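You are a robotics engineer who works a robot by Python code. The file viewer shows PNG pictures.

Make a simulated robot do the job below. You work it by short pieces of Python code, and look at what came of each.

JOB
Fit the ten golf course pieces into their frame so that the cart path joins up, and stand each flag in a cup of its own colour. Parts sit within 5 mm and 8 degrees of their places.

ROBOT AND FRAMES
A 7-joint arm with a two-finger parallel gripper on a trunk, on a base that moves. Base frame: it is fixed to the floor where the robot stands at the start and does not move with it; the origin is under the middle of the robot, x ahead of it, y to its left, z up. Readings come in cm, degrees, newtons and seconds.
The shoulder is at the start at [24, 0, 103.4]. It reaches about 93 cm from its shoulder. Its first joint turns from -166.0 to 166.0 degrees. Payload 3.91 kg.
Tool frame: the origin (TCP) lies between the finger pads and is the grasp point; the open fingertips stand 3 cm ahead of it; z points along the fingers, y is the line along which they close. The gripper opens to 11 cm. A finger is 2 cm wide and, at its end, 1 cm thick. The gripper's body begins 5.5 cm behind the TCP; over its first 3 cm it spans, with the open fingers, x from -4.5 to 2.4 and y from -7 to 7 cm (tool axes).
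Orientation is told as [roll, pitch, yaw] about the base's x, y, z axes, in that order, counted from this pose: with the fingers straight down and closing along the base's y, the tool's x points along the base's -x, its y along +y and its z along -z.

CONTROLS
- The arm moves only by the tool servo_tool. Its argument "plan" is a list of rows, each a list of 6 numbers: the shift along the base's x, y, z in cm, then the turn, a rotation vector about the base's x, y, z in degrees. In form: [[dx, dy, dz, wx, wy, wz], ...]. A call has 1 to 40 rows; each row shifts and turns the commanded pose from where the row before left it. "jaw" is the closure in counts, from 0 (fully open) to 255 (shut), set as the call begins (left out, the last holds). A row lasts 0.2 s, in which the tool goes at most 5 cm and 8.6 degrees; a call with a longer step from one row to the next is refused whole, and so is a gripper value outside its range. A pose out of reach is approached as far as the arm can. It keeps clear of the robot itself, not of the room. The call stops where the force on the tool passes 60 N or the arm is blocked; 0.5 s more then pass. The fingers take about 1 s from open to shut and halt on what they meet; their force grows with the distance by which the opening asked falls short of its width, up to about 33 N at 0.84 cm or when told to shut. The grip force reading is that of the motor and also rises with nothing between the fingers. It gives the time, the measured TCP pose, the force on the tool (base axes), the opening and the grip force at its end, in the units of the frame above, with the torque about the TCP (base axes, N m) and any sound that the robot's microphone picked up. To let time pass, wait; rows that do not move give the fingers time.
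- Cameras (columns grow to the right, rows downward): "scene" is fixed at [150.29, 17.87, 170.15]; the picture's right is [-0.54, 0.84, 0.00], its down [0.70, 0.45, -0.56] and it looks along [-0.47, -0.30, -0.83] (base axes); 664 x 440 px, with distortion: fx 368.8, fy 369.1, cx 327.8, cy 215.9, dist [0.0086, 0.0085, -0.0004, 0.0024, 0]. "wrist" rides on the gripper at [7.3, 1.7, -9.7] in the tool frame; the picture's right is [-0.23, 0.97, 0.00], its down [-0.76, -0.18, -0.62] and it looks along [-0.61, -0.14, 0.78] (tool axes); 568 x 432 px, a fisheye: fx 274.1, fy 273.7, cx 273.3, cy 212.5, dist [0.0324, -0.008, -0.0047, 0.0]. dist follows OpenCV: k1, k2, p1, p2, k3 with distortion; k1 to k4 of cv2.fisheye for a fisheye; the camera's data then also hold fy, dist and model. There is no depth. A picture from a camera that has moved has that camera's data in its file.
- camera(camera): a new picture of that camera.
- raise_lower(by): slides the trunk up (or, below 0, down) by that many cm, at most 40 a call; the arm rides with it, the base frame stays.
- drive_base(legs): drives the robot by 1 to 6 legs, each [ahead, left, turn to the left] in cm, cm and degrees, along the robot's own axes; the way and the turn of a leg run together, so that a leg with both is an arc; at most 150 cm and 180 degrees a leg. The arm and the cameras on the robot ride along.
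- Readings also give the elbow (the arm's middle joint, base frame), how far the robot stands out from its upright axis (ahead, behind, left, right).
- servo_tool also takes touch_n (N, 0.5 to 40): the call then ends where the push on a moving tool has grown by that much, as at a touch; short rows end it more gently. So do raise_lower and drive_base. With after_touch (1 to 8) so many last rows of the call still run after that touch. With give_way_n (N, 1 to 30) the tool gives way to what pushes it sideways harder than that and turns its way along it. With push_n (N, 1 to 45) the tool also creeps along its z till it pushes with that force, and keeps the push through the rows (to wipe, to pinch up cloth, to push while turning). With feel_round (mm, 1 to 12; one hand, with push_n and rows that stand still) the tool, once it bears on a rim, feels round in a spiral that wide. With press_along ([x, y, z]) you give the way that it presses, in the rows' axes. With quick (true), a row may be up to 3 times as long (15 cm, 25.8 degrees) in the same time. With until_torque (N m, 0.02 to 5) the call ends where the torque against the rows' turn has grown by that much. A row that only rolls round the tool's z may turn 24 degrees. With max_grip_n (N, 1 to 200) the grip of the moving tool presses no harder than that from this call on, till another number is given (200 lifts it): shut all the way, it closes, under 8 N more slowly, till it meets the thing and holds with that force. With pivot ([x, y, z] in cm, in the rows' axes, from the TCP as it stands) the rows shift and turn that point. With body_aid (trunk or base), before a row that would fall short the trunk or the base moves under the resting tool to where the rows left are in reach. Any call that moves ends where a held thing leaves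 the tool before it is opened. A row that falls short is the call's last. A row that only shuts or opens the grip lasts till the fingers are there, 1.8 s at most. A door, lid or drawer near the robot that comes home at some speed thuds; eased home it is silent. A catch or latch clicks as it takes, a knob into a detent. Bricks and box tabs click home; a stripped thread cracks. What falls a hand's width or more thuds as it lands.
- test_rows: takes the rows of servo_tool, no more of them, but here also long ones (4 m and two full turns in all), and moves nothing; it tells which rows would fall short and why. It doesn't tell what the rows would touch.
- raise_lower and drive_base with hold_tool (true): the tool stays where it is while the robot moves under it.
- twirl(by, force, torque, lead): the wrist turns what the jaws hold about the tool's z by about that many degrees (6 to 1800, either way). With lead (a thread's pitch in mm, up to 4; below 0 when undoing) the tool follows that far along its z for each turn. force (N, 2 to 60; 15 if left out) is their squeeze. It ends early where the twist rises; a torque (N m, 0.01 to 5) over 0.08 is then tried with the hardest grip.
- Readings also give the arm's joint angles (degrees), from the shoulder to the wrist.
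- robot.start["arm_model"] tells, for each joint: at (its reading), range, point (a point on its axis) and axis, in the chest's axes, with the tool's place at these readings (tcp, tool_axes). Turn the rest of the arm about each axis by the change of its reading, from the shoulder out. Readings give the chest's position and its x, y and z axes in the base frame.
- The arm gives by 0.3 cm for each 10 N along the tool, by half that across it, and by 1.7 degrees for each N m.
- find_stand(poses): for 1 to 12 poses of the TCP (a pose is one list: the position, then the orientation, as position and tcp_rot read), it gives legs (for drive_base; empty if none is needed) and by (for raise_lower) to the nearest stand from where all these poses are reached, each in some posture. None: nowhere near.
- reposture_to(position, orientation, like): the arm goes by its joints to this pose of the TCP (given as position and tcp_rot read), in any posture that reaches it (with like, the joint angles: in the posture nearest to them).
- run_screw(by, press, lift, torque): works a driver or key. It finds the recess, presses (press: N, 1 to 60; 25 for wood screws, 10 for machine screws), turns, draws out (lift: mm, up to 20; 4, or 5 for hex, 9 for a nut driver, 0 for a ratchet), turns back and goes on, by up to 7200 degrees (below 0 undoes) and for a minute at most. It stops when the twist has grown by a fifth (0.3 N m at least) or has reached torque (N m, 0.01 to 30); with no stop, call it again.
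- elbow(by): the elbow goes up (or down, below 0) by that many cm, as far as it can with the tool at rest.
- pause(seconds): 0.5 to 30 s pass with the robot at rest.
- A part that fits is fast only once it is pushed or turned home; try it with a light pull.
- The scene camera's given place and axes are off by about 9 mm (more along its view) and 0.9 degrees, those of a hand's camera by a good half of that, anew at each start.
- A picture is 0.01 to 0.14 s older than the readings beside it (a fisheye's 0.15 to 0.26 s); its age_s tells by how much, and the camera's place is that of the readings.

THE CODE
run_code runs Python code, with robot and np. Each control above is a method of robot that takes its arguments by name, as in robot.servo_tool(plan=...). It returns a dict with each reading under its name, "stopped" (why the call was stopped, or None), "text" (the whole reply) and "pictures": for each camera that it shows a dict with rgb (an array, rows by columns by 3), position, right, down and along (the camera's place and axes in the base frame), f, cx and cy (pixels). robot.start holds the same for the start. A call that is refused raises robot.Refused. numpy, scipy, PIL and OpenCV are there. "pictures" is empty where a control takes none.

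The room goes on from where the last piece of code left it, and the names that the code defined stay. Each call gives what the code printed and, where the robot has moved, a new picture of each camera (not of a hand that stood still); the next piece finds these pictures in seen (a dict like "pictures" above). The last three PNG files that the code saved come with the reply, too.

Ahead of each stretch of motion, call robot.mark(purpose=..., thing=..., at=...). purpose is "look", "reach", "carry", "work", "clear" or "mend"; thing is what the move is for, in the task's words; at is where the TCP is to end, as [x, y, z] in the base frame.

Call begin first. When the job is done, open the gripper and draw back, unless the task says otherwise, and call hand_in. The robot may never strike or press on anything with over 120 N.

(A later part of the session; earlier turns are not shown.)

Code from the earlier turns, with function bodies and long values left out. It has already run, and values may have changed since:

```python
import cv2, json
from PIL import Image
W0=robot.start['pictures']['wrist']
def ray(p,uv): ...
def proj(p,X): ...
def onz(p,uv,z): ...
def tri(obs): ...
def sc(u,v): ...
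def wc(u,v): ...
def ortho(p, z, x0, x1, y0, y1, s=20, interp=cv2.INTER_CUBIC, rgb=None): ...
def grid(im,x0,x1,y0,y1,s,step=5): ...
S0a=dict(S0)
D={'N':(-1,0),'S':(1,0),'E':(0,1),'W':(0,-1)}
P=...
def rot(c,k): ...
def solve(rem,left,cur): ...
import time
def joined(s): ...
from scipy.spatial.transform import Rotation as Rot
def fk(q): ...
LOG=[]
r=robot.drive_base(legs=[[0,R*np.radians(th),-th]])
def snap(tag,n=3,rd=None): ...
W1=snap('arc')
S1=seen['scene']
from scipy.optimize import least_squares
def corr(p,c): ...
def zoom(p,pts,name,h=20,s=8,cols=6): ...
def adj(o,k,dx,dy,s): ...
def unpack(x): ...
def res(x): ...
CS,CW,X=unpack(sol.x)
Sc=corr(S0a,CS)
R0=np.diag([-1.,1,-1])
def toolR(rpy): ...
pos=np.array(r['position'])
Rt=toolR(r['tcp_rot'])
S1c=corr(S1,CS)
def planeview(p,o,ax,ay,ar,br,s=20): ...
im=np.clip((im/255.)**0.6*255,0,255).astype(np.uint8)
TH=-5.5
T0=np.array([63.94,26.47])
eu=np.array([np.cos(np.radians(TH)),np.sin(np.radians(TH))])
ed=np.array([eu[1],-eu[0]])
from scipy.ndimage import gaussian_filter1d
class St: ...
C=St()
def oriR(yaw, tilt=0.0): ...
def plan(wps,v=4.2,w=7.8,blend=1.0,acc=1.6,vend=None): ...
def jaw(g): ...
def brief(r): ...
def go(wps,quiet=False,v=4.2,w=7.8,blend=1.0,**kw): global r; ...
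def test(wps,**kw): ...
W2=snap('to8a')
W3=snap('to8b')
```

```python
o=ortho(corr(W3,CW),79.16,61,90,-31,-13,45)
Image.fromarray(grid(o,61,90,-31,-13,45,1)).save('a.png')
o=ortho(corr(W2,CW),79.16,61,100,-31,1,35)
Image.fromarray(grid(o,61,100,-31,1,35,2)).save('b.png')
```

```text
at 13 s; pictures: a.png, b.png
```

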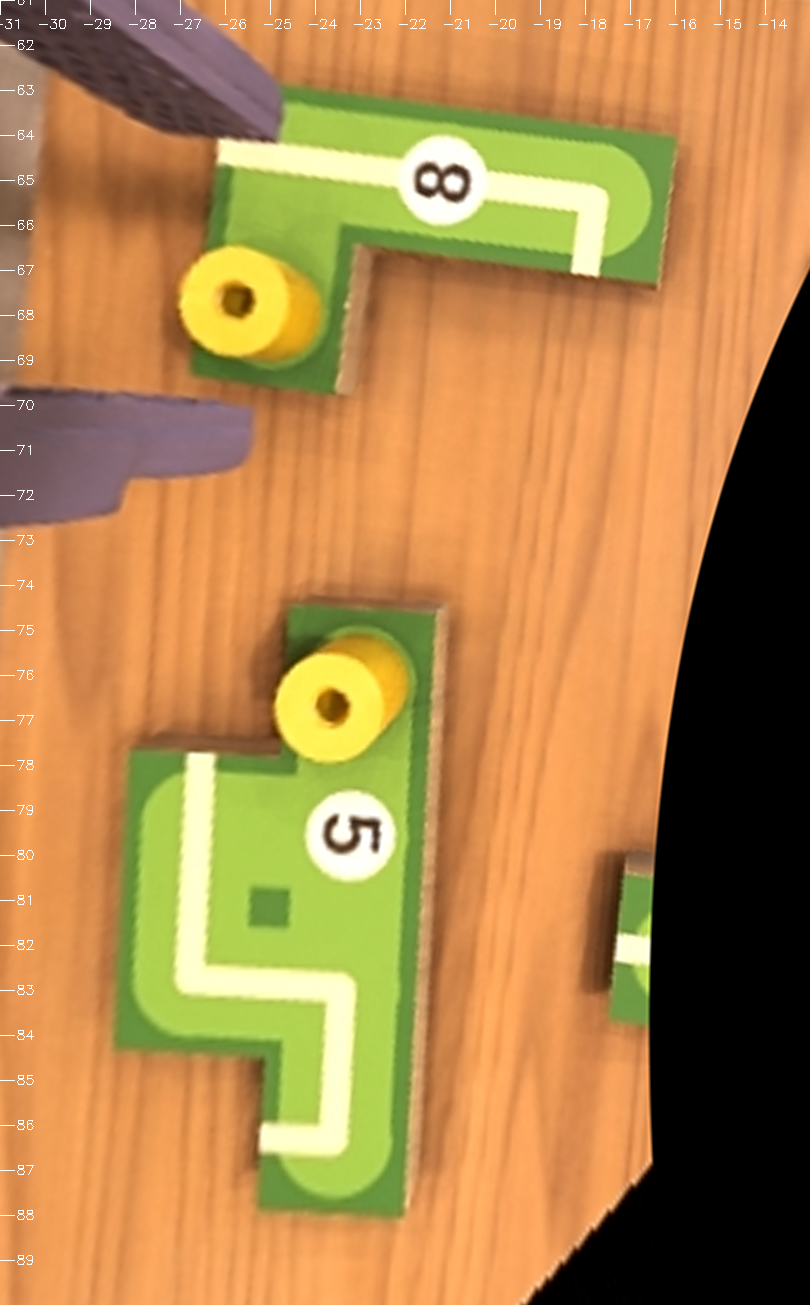

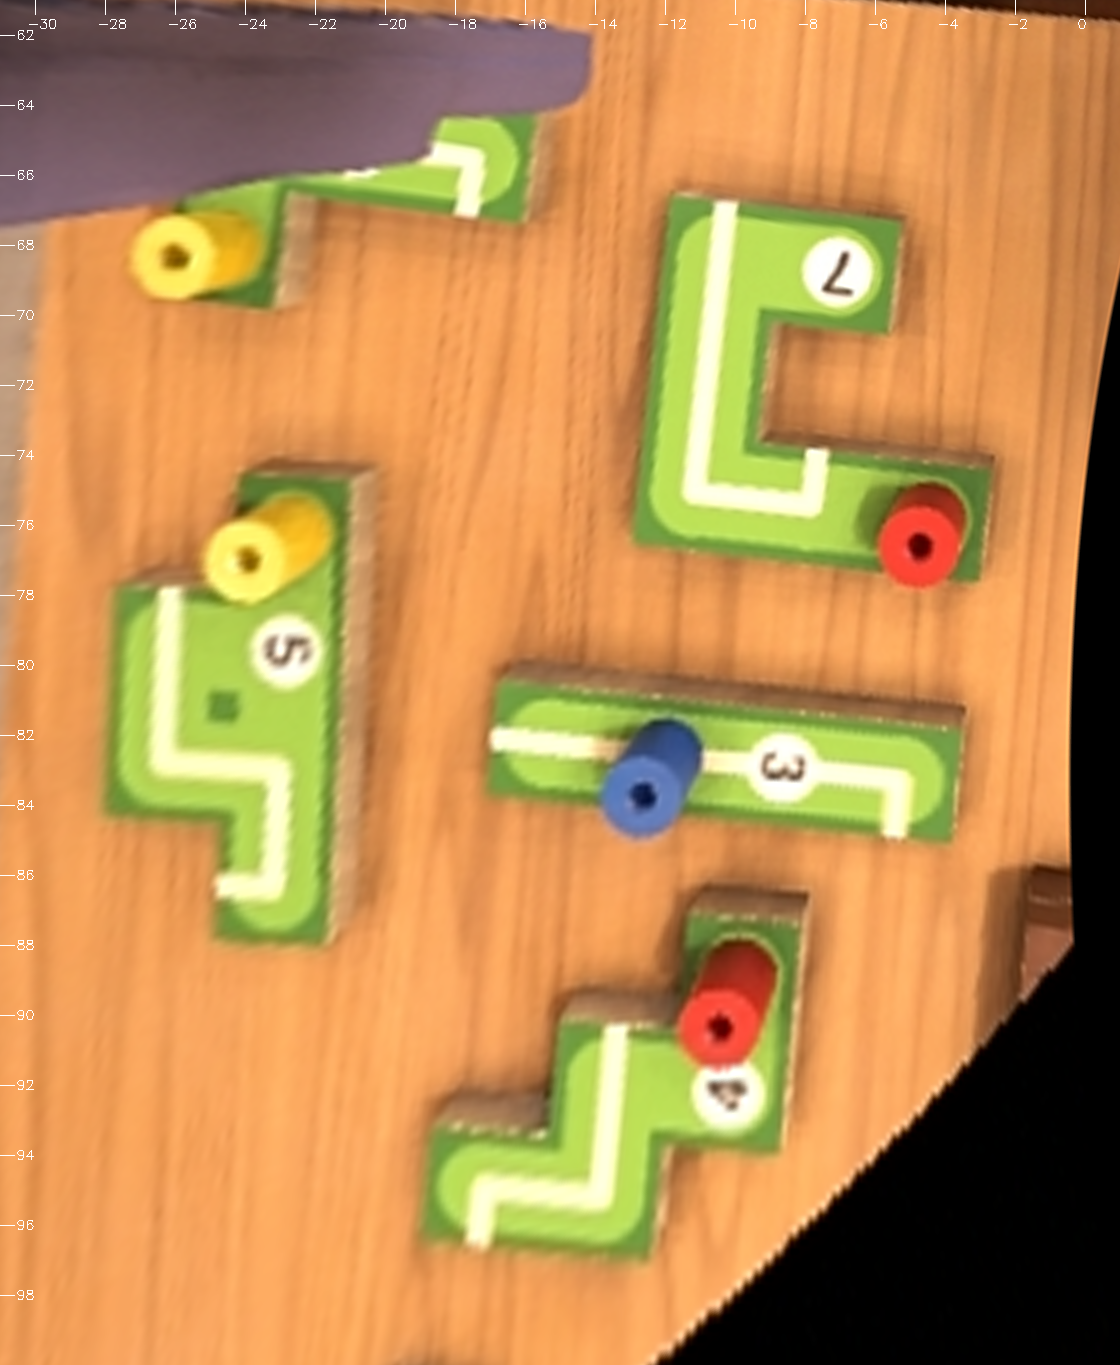

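```python
from scipy.ndimage import map_coordinates
G=dict(a=3.42,g=0.08,wf=1.25,wp=0.3,rn=0.97,rc=1.1,rh=0.36,hc=1.55)
GK=list(G)
CH={'out':np.array([-1,1,0.]),'fair':np.array([.5,.7,0]),'path':np.array([.3,0,.7]),'num':np.array([.3,0,.7]),'hole':np.array([-.4,-.4,-.2]),'pout':np.array([-.7,0,.7]),
    'cupy':np.array([.6,.4,-.6]),'cupr':np.array([.8,-.8,0]),'cupb':np.array([-.4,-.4,.9]),'cupw':np.array([.7,.3,-.3])}
def build(n):
    p=P[n]; cs=set(p['cells']); cu=np.array(p['cup']); S=[]
    def add(kind,base,nrm,key=None,vec=(0,0),top=0):
        M=np.zeros((3,len(GK))); M[:2,0]=np.array(base)-cu
        if key: M[:2,GK.index(key)]+=vec
        if top: M[2,GK.index('hc')]=1
        S.append((kind,M,np.r_[nrm,0.]))
    segs=[(np.array(a,float),np.array(b,float)) for a,b in zip(p['path'][:-1],p['path'][1:])]
    if p['path']:
        for cc,e in zip((p['path'][0],p['path'][-1]),p['ends']): segs.append((np.array(cc,float),np.array(cc)+0.5*np.array(D[e])))
    def dpath(q,skip=None):
        b=9
        for i,(s0,s1) in enumerate(segs):
            if i==skip: continue
            t=np.clip((q-s0)@(s1-s0)/((s1-s0)@(s1-s0)),0,1); b=min(b,np.linalg.norm(q-s0-t*(s1-s0)))
        return b
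    for c in p['cells']:
        c=np.array(c)
        for d in D.values():
            d=np.array(d); tg=np.array([-d[1],d[0]])
            if tuple(c+d) in cs: continue
            for t in np.arange(-0.4,0.41,0.1):
                q=c+0.5*d+t*tg
                if dpath(q)>0.16: add('out' if n!='P' else 'pout',q,d,'g',-d)
            if n=='P': continue
            for sg in(1,-1):
                if tuple(c+sg*tg) in cs:
                    for t in(0.05,0.15,0.25,0.35,0.45):
                        q=c+sg*t*tg
                        if dpath(q+0.37*d)>0.16 and np.linalg.norm(q+0.37*d-cu)>0.47 and np.linalg.norm(q+0.37*d-p['num'])>0.42: add('fair',q,d,'wf',d)
                elif tuple(c)!=tuple(cu) and tuple(c)!=p['num']:
                    for an in np.radians([8,23,38]):
                        v=np.cos(an)*d+np.sin(an)*sg*tg
                        if dpath(c+0.37*v)>0.16: add('fair',c,v,'wf',v)
    for i,(s0,s1) in enumerate(segs):
        L=np.linalg.norm(s1-s0); tg=(s1-s0)/L; nr=np.array([-tg[1],tg[0]])
        for t in np.arange(0.05,L-0.06,0.1):
            for sg in(1,-1):
                q=s0+t*tg; qq=q+0.09*sg*nr
                other=[j for j,(a0,a1) in enumerate(segs) if abs((a1-a0)@tg)<1e-6 and np.linalg.norm(qq-a0-np.clip((qq-a0)@(a1-a0)/((a1-a0)@(a1-a0)),0,1)*(a1-a0))<0.15]
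                if not other and np.linalg.norm(qq-cu)>0.42 and np.linalg.norm(qq-p['num'])>0.36: add('path',q,sg*nr,'wp',sg*nr)
    for an in np.radians(np.arange(0,360,15)):
        v=np.array([np.cos(an),np.sin(an)])
        if p['num'] and dpath(p['num']+0.28*v)>0.15: add('num',p['num'],v,'rn',v)
        add('cup'+p['col'],cu,v,'rc',v,1)
    if n!='P':
        for an in np.radians(np.arange(0,360,30)):
            v=np.array([np.cos(an),np.sin(an)]); add('hole',cu,v,'rh',v,1)
    return dict(kind=np.array([s[0] for s in S]),M=np.array([s[1] for s in S]),N=np.array([s[2] for s in S]))
MOD={n:build(n) for n in P}
def gv(G): return np.array([G[k] for k in GK])
def poseR(ps): return Rot.from_euler('xyz',[ps[4] if len(ps)>4 else 0,ps[5] if len(ps)>5 else 0,ps[3]],degrees=True).as_matrix()
def world(n,ps,g,idx=slice(None)):
    m=MOD[n]; R=poseR(ps)
    return (m['M'][idx]@g)@R.T+np.array(ps[:3]), m['N'][idx]@R.T
TC=np.array([7.3,1.7,-9.7])
_R=np.stack([W0['right'],W0['down'],W0['along']],1)
RTC=np.array([[-0.2269,0.9739,0],[-0.7616,-0.1775,-0.6232],[-0.6069,-0.1414,0.7821]]).T   # camera axes in the tool frame
def tool_of(p):   # the tool pose that belongs to an uncorrected wrist picture
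    R=np.stack([p['right'],p['down'],p['along']],1); u,_,vt=np.linalg.svd(R@RTC.T); Rt=u@vt
    return p['position']-Rt@TC,Rt
def hidden(cam,Xw,p,cups):
    o=cam['position']; d=Xw-o; bad=np.zeros(len(Xw),bool)
    for cpos in cups:
        for h in np.linspace(0.1,G['hc'],6):
            z=cpos[2]+h; t=(z-o[2])/d[:,2]; q=o+d*t[:,None]
            bad|=(t<0.995)&(np.hypot(*(q[:,:2]-cpos[:2]).T)<G['rc']+0.18)&(Xw[:,2]<cpos[2]+G['hc']*0.6)
    if cam['model']=='fisheye':
        tp,Rt=tool_of(p); ot=(o-tp)@Rt; dt=d@Rt; gap=p['reading']['finger_gap']
        for z in np.r_[np.arange(-6,3.1,0.3),3.05]:
            t=(z-ot[2])/dt[:,2]; q=ot+dt*t[:,None]
            th=1.15 if z>1.2 else 2.1
            bad|=(t>0)&(t<1)&(abs(q[:,0])<1.35)&(abs(q[:,1])>gap/2-0.2)&(abs(q[:,1])<gap/2+th)
            if z<-4.2: bad|=(t>0)&(q[:,0]<2.7)&(abs(q[:,1])<7.2)
    return bad
def measure(p,cam,Xw,Nw,kinds,rng=4.,cups=(),thr=4.,chan=None):
    chan=chan or CH
    uv=proj(cam,Xw); nn=proj(cam,Xw+0.02*Nw)-uv; tg=proj(cam,Xw+0.02*np.cross([0,0,1.],Nw))-uv
    n2=np.stack([-tg[:,1],tg[:,0]],1); n2/=np.linalg.norm(n2,axis=1,keepdims=True); n2*=np.sign((n2*nn).sum(1))[:,None]
    t2=np.stack([-n2[:,1],n2[:,0]],1); H,W=p['rgb'].shape[:2]
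    ok=(uv[:,0]>4)&(uv[:,0]<W-5)&(uv[:,1]>4)&(uv[:,1]<H-5)&~hidden(cam,Xw,p,cups)
    if cam['model']=='fisheye': ok&=np.hypot(uv[:,0]-cam['cx'],uv[:,1]-cam['cy'])<288
    s=np.arange(-rng-2,rng+2.01,0.25); img=p['rgb'].astype(np.float32); prof=0
    for o in(-0.8,0,0.8):
        q=uv[:,None]+s[None,:,None]*n2[:,None]+o*t2[:,None]
        prof=prof+cv2.remap(img,q[...,0].astype(np.float32),q[...,1].astype(np.float32),cv2.INTER_CUBIC)/3
    ch=np.array([chan[k] for k in kinds]); f=(prof*ch[:,None]).sum(2)
    gr=-gaussian_filter1d(f,2.4,axis=1,order=1)*4
    gs=gr*np.exp(-0.5*(s/(rng*1.2))**2); gs[:,abs(s)>rng]=-1e3
    i=gs.argmax(1); ar=np.arange(len(i))
    for _ in range(3): i=np.clip(i+np.where(gr[ar,i+1]>gr[ar,i],1,np.where(gr[ar,i-1]>gr[ar,i],-1,0)),2,len(s)-3)
    a,b,c=gr[ar,i-1],gr[ar,i],gr[ar,i+1]; den=a-2*b+c
    off=s[i]+0.25*np.clip(np.where(den<-1e-6,0.5*(a-c)/np.minimum(den,-1e-6),0),-1,1)
    ok&=(b>thr)&(abs(off)<rng)
    return ok,uv+off[:,None]*n2,n2
def draw(p,cam,objs,name,s=3,crop=None,extra=None):
    im=cv2.resize(p['rgb'],None,fx=s,fy=s,interpolation=cv2.INTER_CUBIC)
    pts=[world(n,ps,gv(G))[0] for n,ps in objs.items()]+([extra] if extra is not None else [])
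    for u,v in proj(cam,np.vstack(pts)):
        if abs(u)<2000 and abs(v)<2000: cv2.circle(im,(int(((u+.5)*s-.5)*16),int(((v+.5)*s-.5)*16)),18,(255,0,255),-1,cv2.LINE_AA,4)
    if crop: im=im[crop[1]*s:crop[3]*s,crop[0]*s:crop[2]*s]
    Image.fromarray(im).save(name)
ang0={'8':-6.5,'7':-5,'2':-23,'5':-2,'3':-5,'4':-3,'9':-18,'1':-2,'P':9,'6':-13}
OBJ={n:np.r_[X['c'+n][:2],79.16,ang0[n]] for n in P}
print(tool_of(W3),W3['reading']['position'])
draw(S0a,Sc,OBJ,'a.png',5,(190,135,470,350)); draw(W3,corr(W3,CW),OBJ,'b.png',3,(140,0,568,240))
```

```text
(array([ 67.90975447, -23.47922027,  86.54381808]), array([[ 9.18524866e-02,  9.95772574e-01,  3.18659898e-04],
       [ 9.95772438e-01, -9.18522686e-02, -6.42302409e-04],
       [-6.10317489e-04,  3.76309817e-04, -9.99999743e-01]])) [67.83, -23.29, 86.32]
at 13 s; pictures: a.png, b.png
```

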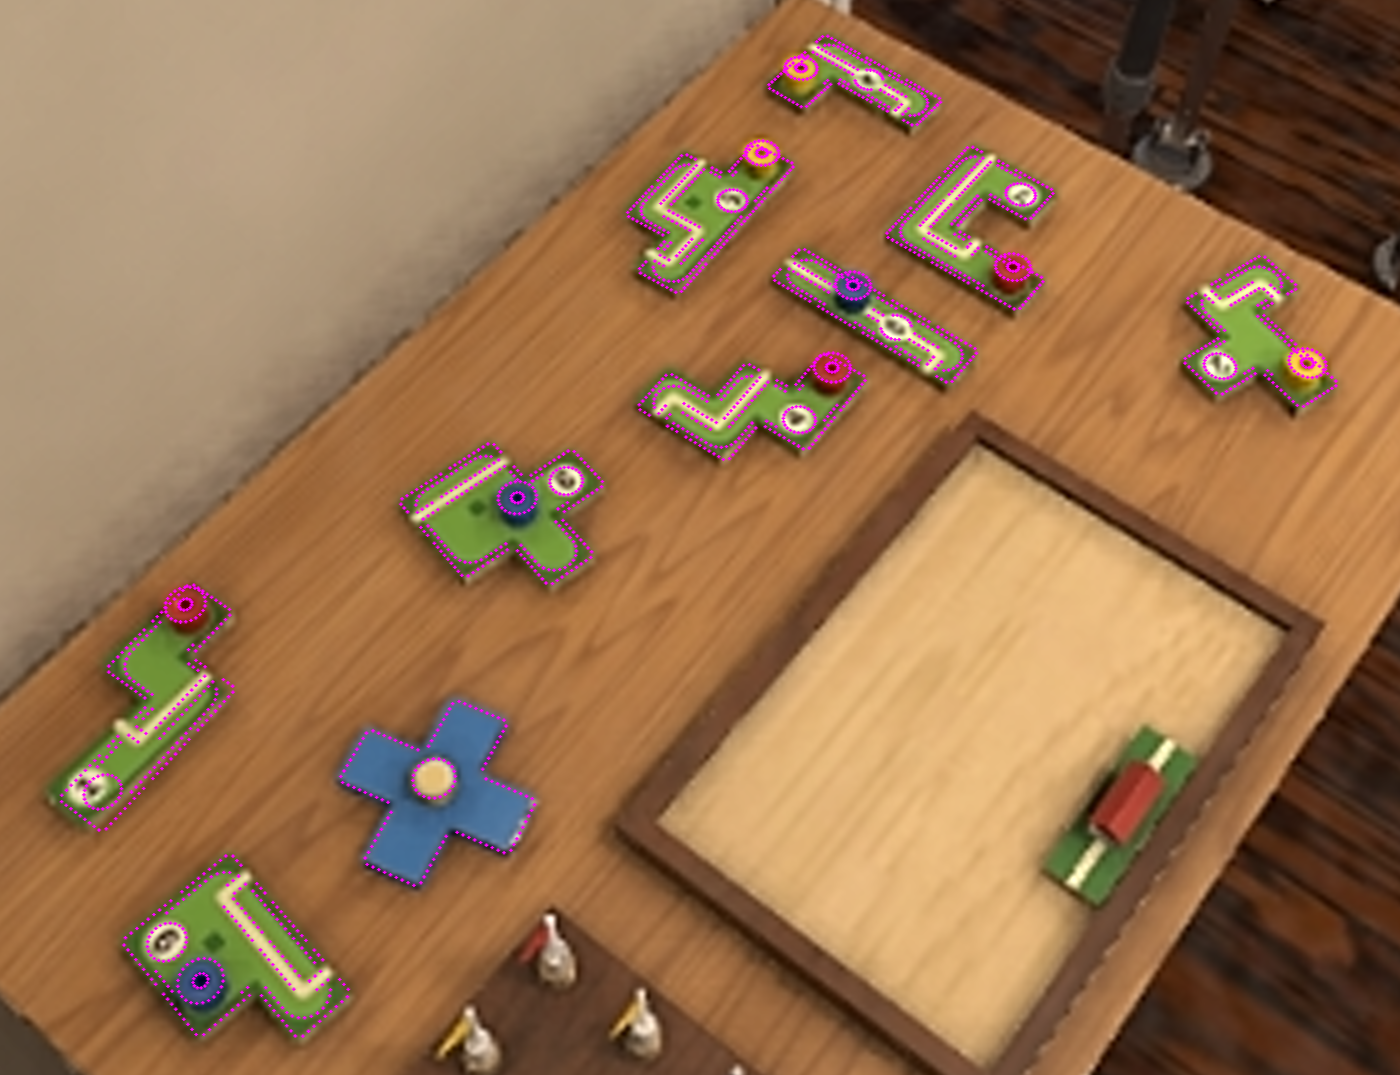

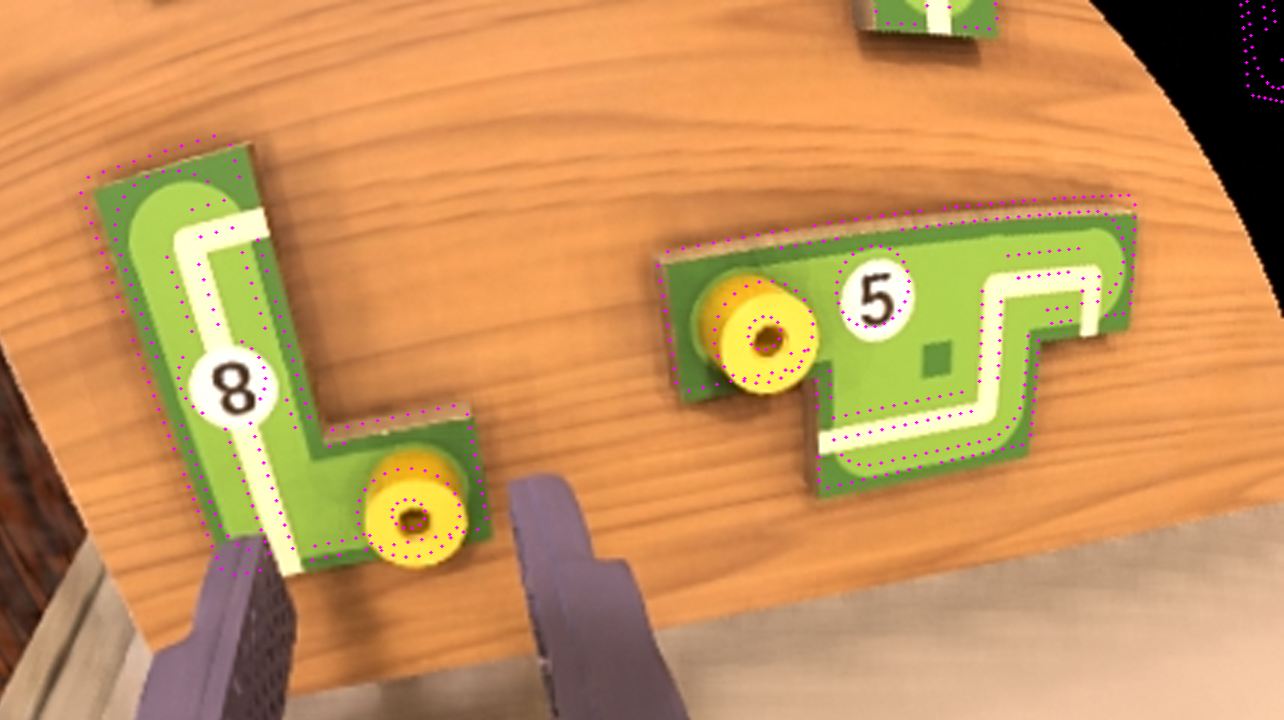

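```python
for p in LOG:
    tp,Rt=tool_of(p); print(p['tag'],tp.round(2),(tp-p['reading']['position']).round(2),Rot.from_matrix(Rt@R0.T).as_euler('xyz',degrees=True).round(2),p['reading']['tcp_rot'])
    p['dv']=np.zeros(6)
OBJ['1'][3]=-6.5; ZP=79.16
def camof(p,cw=None,dv=None):
    if p['model']!='fisheye': return corr(p,CS)
    q=corr(p,CW if cw is None else cw); dv=p.get('dv',np.zeros(6)) if dv is None else dv
    tp,_=tool_of(p); Rd=Rot.from_rotvec(np.radians(dv[3:])).as_matrix()
    q['position']=tp+dv[:3]+Rd@(q['position']-tp)
    for k in('right','down','along'): q[k]=Rd@q[k]
    return q
def collect(p,cam,objs,rng,skip=(),others=None):
    out=[]; cups=[np.array(o[:3]) for o in (others or objs).values()]
    for n,ps in objs.items():
        Xw,Nw=world(n,ps,gv(G)); kinds=MOD[n]['kind']
        ok,m,n2=measure(p,cam,Xw,Nw,kinds,rng,cups)
        ok&=~np.isin(kinds,skip)
        dist=np.linalg.norm(Xw[0]-cam['position'])
        if dist>40: ok&=~np.isin(kinds,['fair','hole','path','num'])
        if ok.sum()>12: out.append((n,np.where(ok)[0],m[ok],n2[ok]))
    return out
def bundle(views,rng):
    global CS,CW,ZP
    ns=list(OBJ); obs=[collect(p,camof(p),OBJ,rng if p['model']=='fisheye' else min(rng,2.)) for p in views]
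    wv=[i for i,p in enumerate(views) if p['model']=='fisheye']
    x0=np.r_[CS,CW,gv(G),ZP,0,np.concatenate([OBJ[n][[0,1,3]] for n in ns]),np.concatenate([views[i]['dv'] for i in wv])]
    o1=22; o2=o1+3*len(ns)
    def f(x,split=False):
        g=x[12:20]; out=[]; dv={i:x[o2+6*j:o2+6*j+6] for j,i in enumerate(wv)}
        for i,(p,ob) in enumerate(zip(views,obs)):
            cam=camof(p,x[6:12],dv[i]) if i in dv else corr(p,x[:6]); e=[]
            for n,idx,m,n2 in ob:
                j=o1+3*ns.index(n); gg=g.copy()
                if i not in dv: gg[1]+=x[21]
                Xw,_=world(n,[x[j],x[j+1],x[20],x[j+2]],gg,idx); e.append(((proj(cam,Xw)-m)*n2).sum(1))
            out.append(np.concatenate(e))
        if split: return out
        e=np.concatenate(out)/0.5; e=np.sign(e)*np.sqrt(np.log1p(e*e))*0.7
        pr=[x[:3]/0.6,x[3:6]/0.6,x[6:9]/0.35,x[9:12]/0.35,[x[21]/0.1]]+[np.r_[d[:3]/0.06,d[3:]/0.06] for d in dv.values()]
        return np.concatenate([e]+pr)
    s=least_squares(f,x0,method='trf',x_scale='jac',max_nfev=15); x=s.x
    CS,CW,ZP=x[:6],x[6:12],x[20]; G.update(zip(GK,x[12:20]))
    for j,n in enumerate(ns): OBJ[n]=np.array([x[o1+3*j],x[o1+3*j+1],ZP,x[o1+3*j+2]])
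    for j,i in enumerate(wv): views[i]['dv']=x[o2+6*j:o2+6*j+6]
    sd=np.sqrt(np.diag(np.linalg.inv(s.jac.T@s.jac)))
    print('mad',[(len(e),round(float(np.median(abs(e))),2)) for e in f(x,True)],'CW',CW.round(2),'sd',sd[6:12].round(2),'ZP',round(ZP,2),sd[20].round(2))
t=time.time()
for rng in(6,4,2.5,2): bundle([S0a]+LOG,rng)
print(time.time()-t,CS.round(2),{k:round(v,3) for k,v in G.items()})
for n in OBJ: print(n,OBJ[n].round(2))
for p in LOG: print(p['tag'],p['dv'].round(2))
draw(W3,camof(W3),OBJ,'b.png',3,(140,0,568,240)); draw(W2,camof(W2),OBJ,'a.png',4,(300,0,568,240))
```

```text
start [ 42.47 -24.49 103.3 ] [ 0.05 -0.09  0.16] [-0.    0.03  0.  ] [-0.1, 0.0, 0.0]
arc [ 41.28  23.34 103.37] [-0.06 -0.16  0.08] [-4.000e-02 -1.000e-02 -9.535e+01] [0.0, 0.1, -95.3]
to8a [59.99 -7.12 95.89] [ 0.03  0.01 -0.06] [ 3.000e-02 -1.100e-01 -9.526e+01] [0.1, 0.0, -95.3]
to8b [ 67.91 -23.48  86.54] [ 0.08 -0.19  0.22] [ 2.000e-02 -3.000e-02 -9.527e+01] [0.1, 0.1, -95.3]
mad [(1164, 0.12), (33, 0.08), (363, 0.14), (879, 0.1), (451, 0.16)] CW [-0.02 -0.4  -0.17  0.06  0.06  0.44] sd [0.08 0.21 0.25 0.1  0.08 0.09] ZP 79.01 0.32
mad [(1172, 0.12), (56, 0.07), (388, 0.14), (898, 0.09), (470, 0.12)] CW [-0.03 -0.41 -0.14  0.03  0.05  0.46] sd [0.08 0.21 0.25 0.09 0.08 0.09] ZP 79.02 0.32
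mad [(1173, 0.12), (58, 0.07), (385, 0.14), (899, 0.09), (468, 0.12)] CW [-0.03 -0.41 -0.14  0.03  0.05  0.46] sd [0.08 0.21 0.25 0.09 0.08 0.09] ZP 79.01 0.32
mad [(1173, 0.12), (58, 0.07), (390, 0.15), (899, 0.09), (467, 0.12)] CW [-0.03 -0.41 -0.14  0.03  0.05  0.46] sd [0.08 0.21 0.25 0.09 0.08 0.09] ZP 79.02 0.32
6.877734422683716 [ 0.68 -0.27 -0.32  1.16  0.29 -0.37] {'a': np.float64(3.412), 'g': np.float64(0.052), 'wf': np.float64(1.258), 'wp': np.float64(0.326), 'rn': np.float64(1.001), 'rc': np.float64(1.129), 'rh': np.float64(0.331), 'hc': np.float64(1.415)}
8 [ 67.86 -24.75  79.02  -7.65]
7 [75.81 -4.41 79.02 -6.6 ]
2 [ 72.94  14.02  79.02 -23.87]
5 [ 76.17 -22.83  79.02  -3.19]
9 [106.89 -20.48  79.02 -17.6 ]
4 [88.97 -9.94 79.02 -5.58]
3 [ 82.62 -12.04  79.02  -6.07]
1 [122.65 -31.77  79.02  -6.69]
6 [138.01 -17.07  79.02 -13.12]
P [123.31 -13.99  79.02   9.8 ]
start [-0.01 -0.01 -0.02 -0.    0.01 -0.01]
arc [ 0.04  0.01 -0.01  0.01  0.02  0.08]
to8a [-0.09 -0.05  0.09 -0.03 -0.03 -0.09]
to8b [ 0.05  0.04 -0.06  0.01 -0.    0.  ]
at 13 s; pictures: b.png, a.png
```

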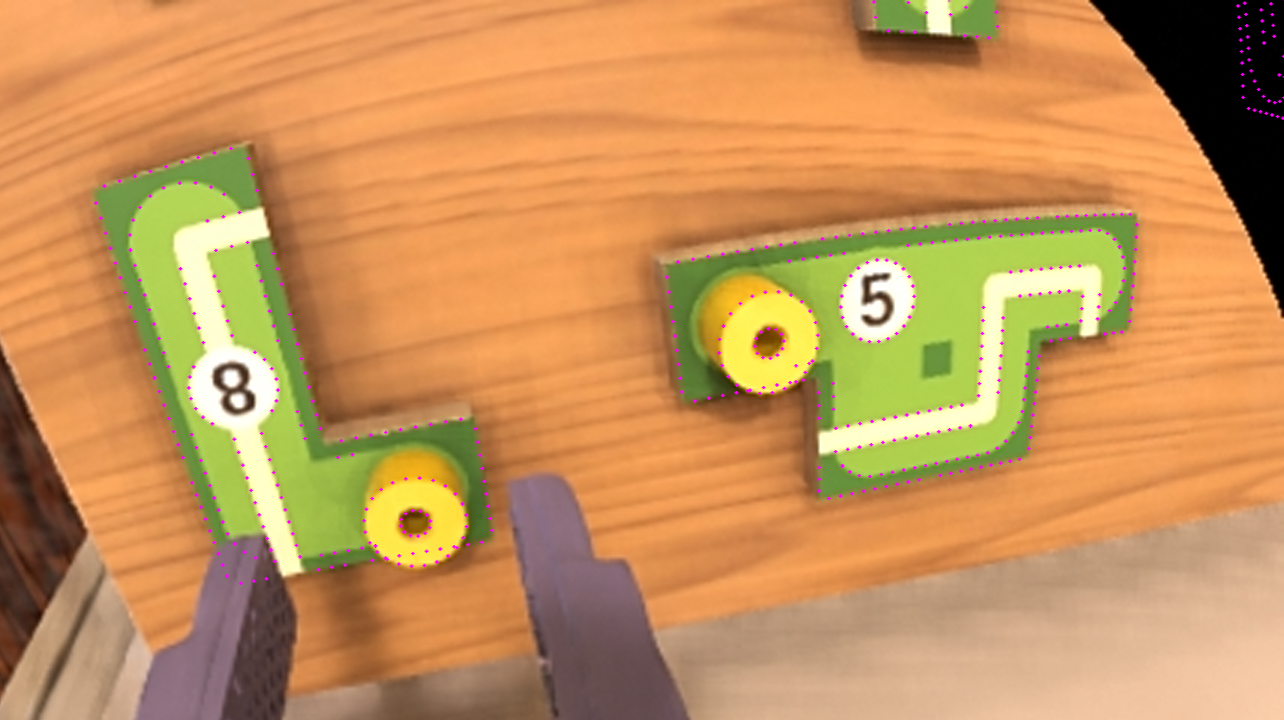

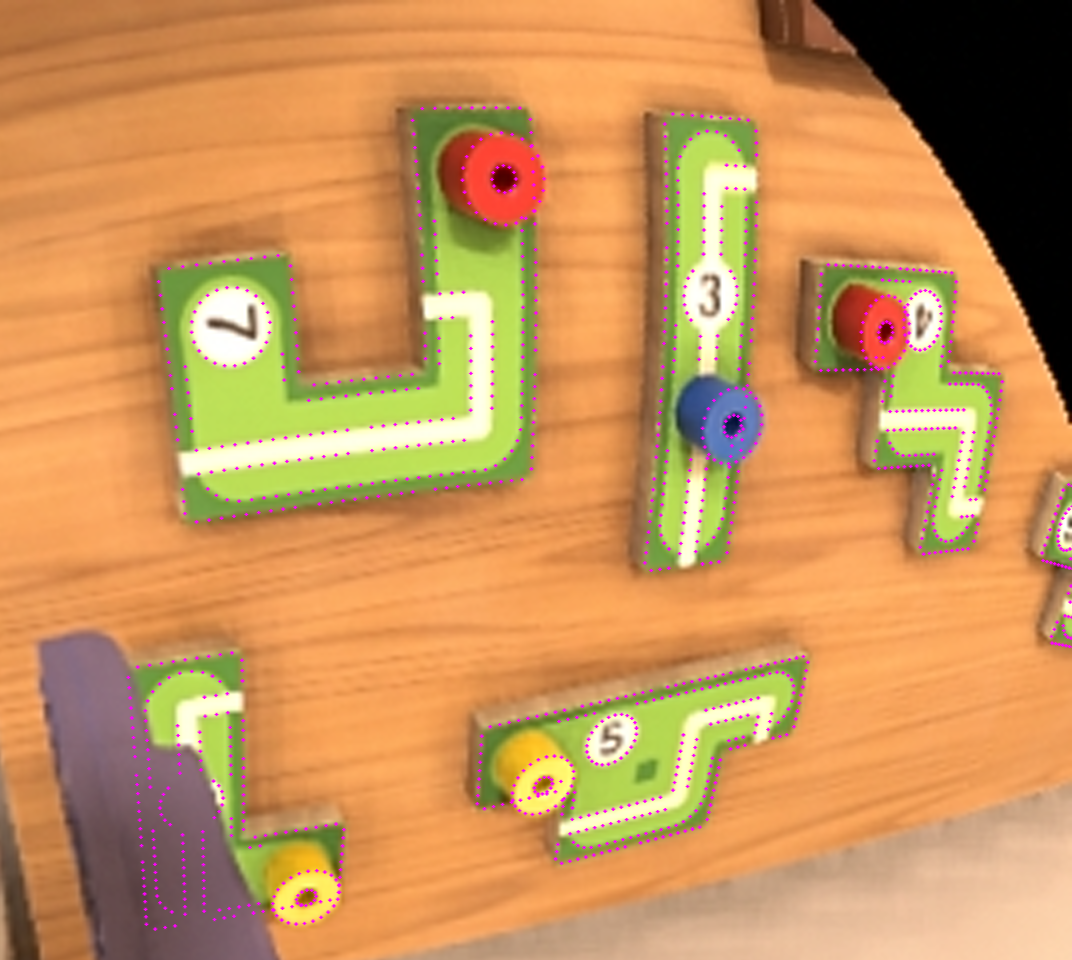

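```python
def camtool(cw=None):
    p=dict(W3); p['position']=TC.copy(); p['right'],p['down'],p['along']=RTC.T
    return corr(p,CW if cw is None else cw)
ct=camtool(); print(ct['position'])
tiles=[]
for p in (W1,W3):
    gap=p['reading']['finger_gap']
    for sg in(-1,1):
        im=planeview(dict(ct,rgb=p['rgb']),np.array([1.0,0,0]),np.array([0,1.,0]),np.array([0,0,-1.]),(sg*gap/2-2.5,sg*gap/2+2.5),(-5,2),70)
        cv2.line(im,(175,0),(175,490),(0,255,0),1); cv2.line(im,(0,140),(350,140),(0,255,0),1); tiles.append(im)
t2=[]
for p in (W1,W3):
    gap=p['reading']['finger_gap']
    for sg in(-1,1):
        im=planeview(dict(ct,rgb=p['rgb']),np.array([0,sg*gap/2,0]),np.array([1.,0,0]),np.array([0,0,-1.]),(-2.5,2.5),(-5,2),70)
        for c in(105,245): cv2.line(im,(c,0),(c,490),(0,255,0),1)
        cv2.line(im,(0,140),(350,140),(0,255,0),1); t2.append(im)
Image.fromarray(np.vstack([np.hstack(tiles),np.hstack(t2)])).save('a.png')
```

```text
[ 7.70538841  1.76103628 -9.55942827]
at 13 s; pictures: a.png
```

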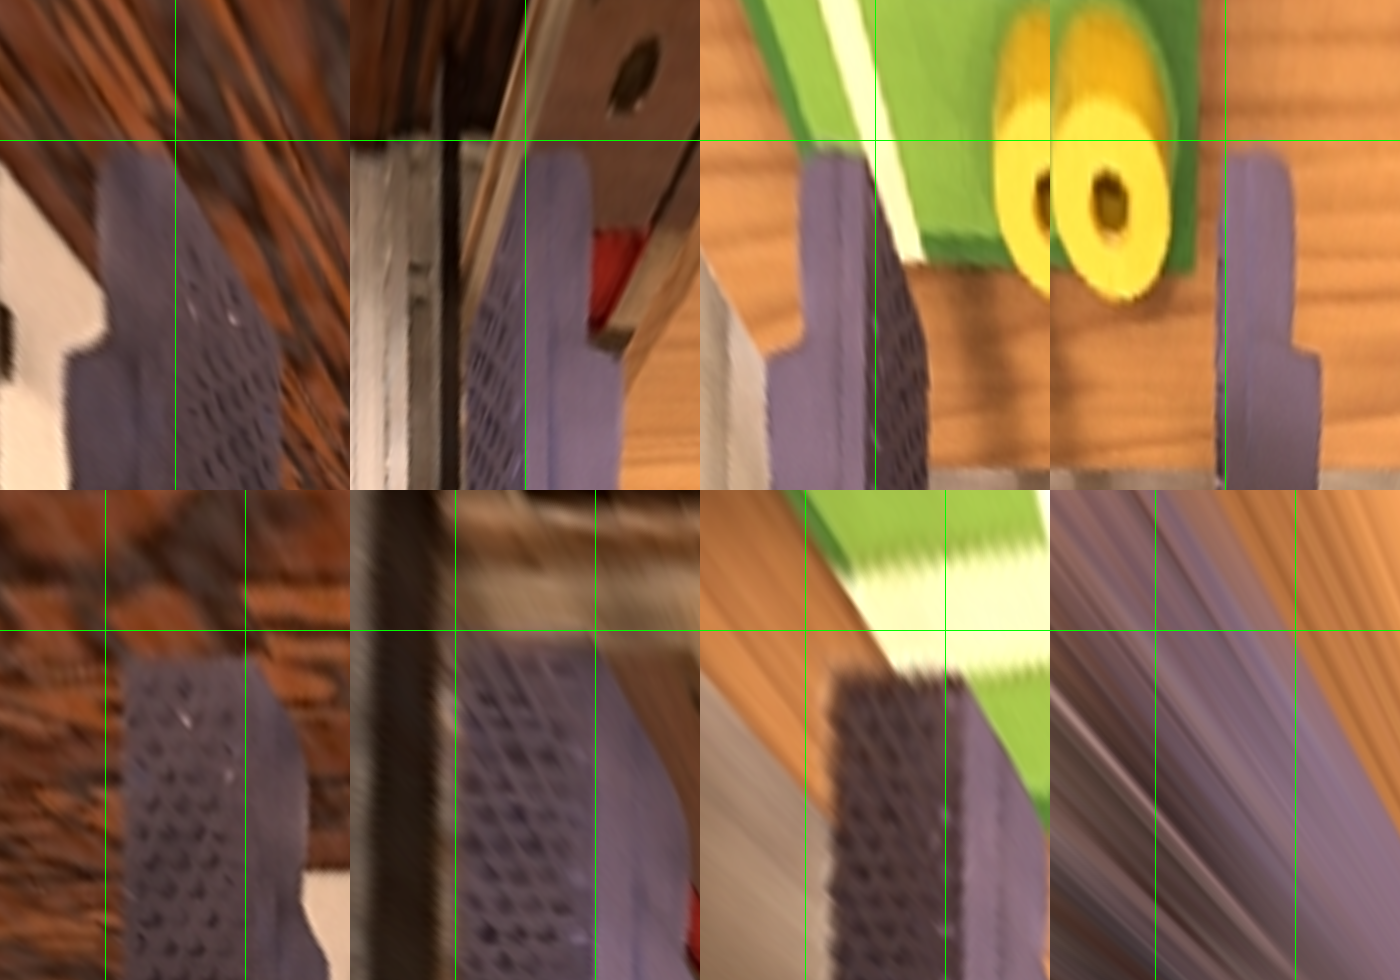

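```python
CW=CW+np.r_[RTC.T@np.array([0,0.07,0]),0,0,0]
def truetool(p):
    tp,Rt=tool_of(p); return tp+p['dv'][:3], Rot.from_rotvec(np.radians(p['dv'][3:])).as_matrix()@Rt
def fitobj(p,n,ps,free=(0,1,3),rngs=(5,3,2,2),cam=None,skip=(),others=None,pri=None,verbose=True):
    cam=cam or camof(p); ps=np.r_[ps,np.zeros(6-len(ps))].astype(float); free=list(free); ps0=ps.copy()
    for rng in rngs:
        ob=collect(p,cam,{n:ps},rng,skip,others)
        _,idx,m,n2=ob[0]
        def f(x,raw=False):
            q=ps.copy(); q[free]=x; e=((proj(cam,world(n,q,gv(G),idx)[0])-m)*n2).sum(1)
            if raw: return e
            e=e/(0.5 if rng<4 else 1.5); e=np.sign(e)*np.sqrt(np.log1p(e*e))
            return e if pri is None else np.r_[e,((q-ps0)/pri)[free]]
        s=least_squares(f,ps[free]); ps[free]=s.x
    e=f(s.x,True)
    if verbose: print(' fit',n,ps.round(2),'n',len(e),'mad',np.median(abs(e)).round(2),'inl',(abs(e)<0.7).mean().round(2))
    return ps
ps=fitobj(W3,'8',OBJ['8'])
tp,Rt=truetool(W3); print(tp,C.p)
ZG=82.1
go([(ps[0],ps[1],84.6,-95.5,0),(ps[0],ps[1],ZG,-95.5,0)],v=2.0)
W4=snap('at8')
q=fitobj(W4,'8',ps,free=(0,1,2,3)); tp,Rt=tool_of(W4); print('cup base in tool',((q[:3]-tp)@Rt).round(2))
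draw(W4,camof(W4),{'8':q},'a.png',3,(100,0,568,300))
```

```text
fit 8 [ 67.93 -24.76  79.02  -7.66   0.     0.  ] n 191 mad 0.15 inl 0.99
[ 67.96452273 -23.4347517   86.48239   ] [ 67.9 -23.3  86.5]
{'stopped': None, 'time_s': 14.1, 'position': [67.94, -24.84, 82.12], 'tcp_rot': [0.2, -0.3, -95.3], 'contact_force': [0.2, 0.0, 0.3], 'wrist_torque': [0.02, 0.03, -0.01], 'finger_gap': 4.19, 'gripper_force': 0.0, 'joint angles': [26.8, 94.0, -97.7, 65.8, -83.1, 84.4, -141.5], 'elbow': [51.08, 7.14, 105.7], "joints allow a turn about the tool's z of": [320.0, -30.0], 'trunk travel left (down, up)': [-54.9, 13.3]}
 cmd [ 67.93 -24.76  82.1 ] -95.5 err [ 0.01 -0.08  0.02]
 fit 8 [ 67.83 -24.65  79.17  -7.59   0.     0.  ] n 182 mad 0.13 inl 0.91
cup base in tool [ 0.35 -0.12  3.11]
at 14 s; pictures: scene, wrist, a.png
```

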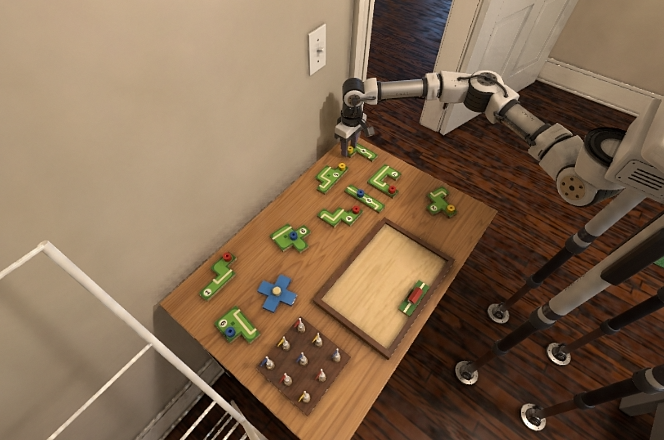

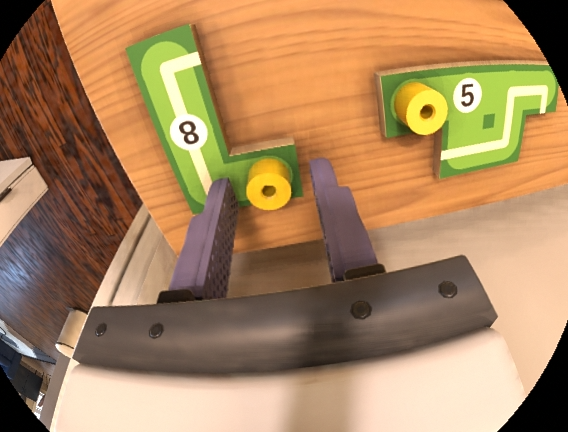

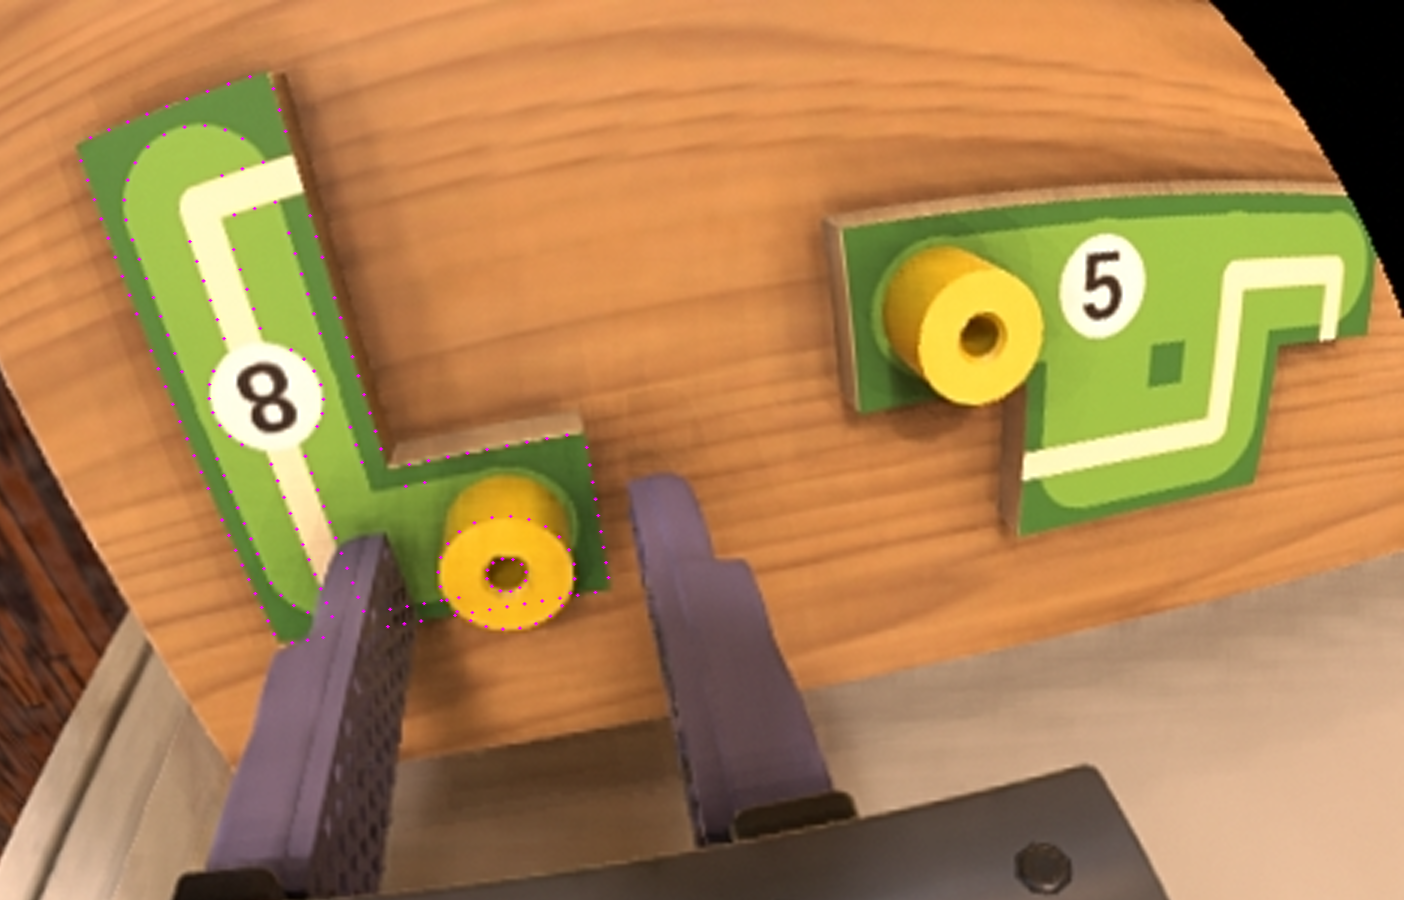

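```python
r=robot.servo_tool(plan=[[0]*6],jaw=255); brief(r)
W5=snap('grip8')
q=fitobj(W5,'8',q,free=(0,1,2,3,4,5)); tp,Rt=tool_of(W5); print('cup base in tool',((q[:3]-tp)@Rt).round(2))
draw(W5,camof(W5),{'8':q},'a.png',3,(100,0,568,300))
Sc=corr(S0a,CS)
o=ortho(Sc,79.9,84,125,-7,24,32)
Image.fromarray(grid(o,84,125,-7,24,32,2)).save('b.png')
```

```text
{'stopped': None, 'time_s': 15.3, 'position': [67.95, -24.84, 82.1], 'tcp_rot': [0.2, -0.3, -95.3], 'contact_force': [-0.9, -0.4, 0.5], 'mean force': [-0.17, -0.08, -0.1], 'wrist_torque': [0.02, 0.02, -0.01], 'finger_gap': 2.09, 'gripper_force': 32.5, 'joint angles': [26.8, 94.0, -97.7, 65.8, -83.2, 84.4, -141.5], 'elbow': [51.24, 7.09, 105.55], "joints allow a turn about the tool's z of": [320.0, -30.0], 'trunk travel left (down, up)': [-54.9, 13.3]}
 fit 8 [ 67.93 -24.64  79.23  -7.08  -0.08  -0.23] n 171 mad 0.15 inl 0.94
cup base in tool [ 0.37 -0.03  3.02]
at 15 s; pictures: scene, wrist, a.png, b.png
```

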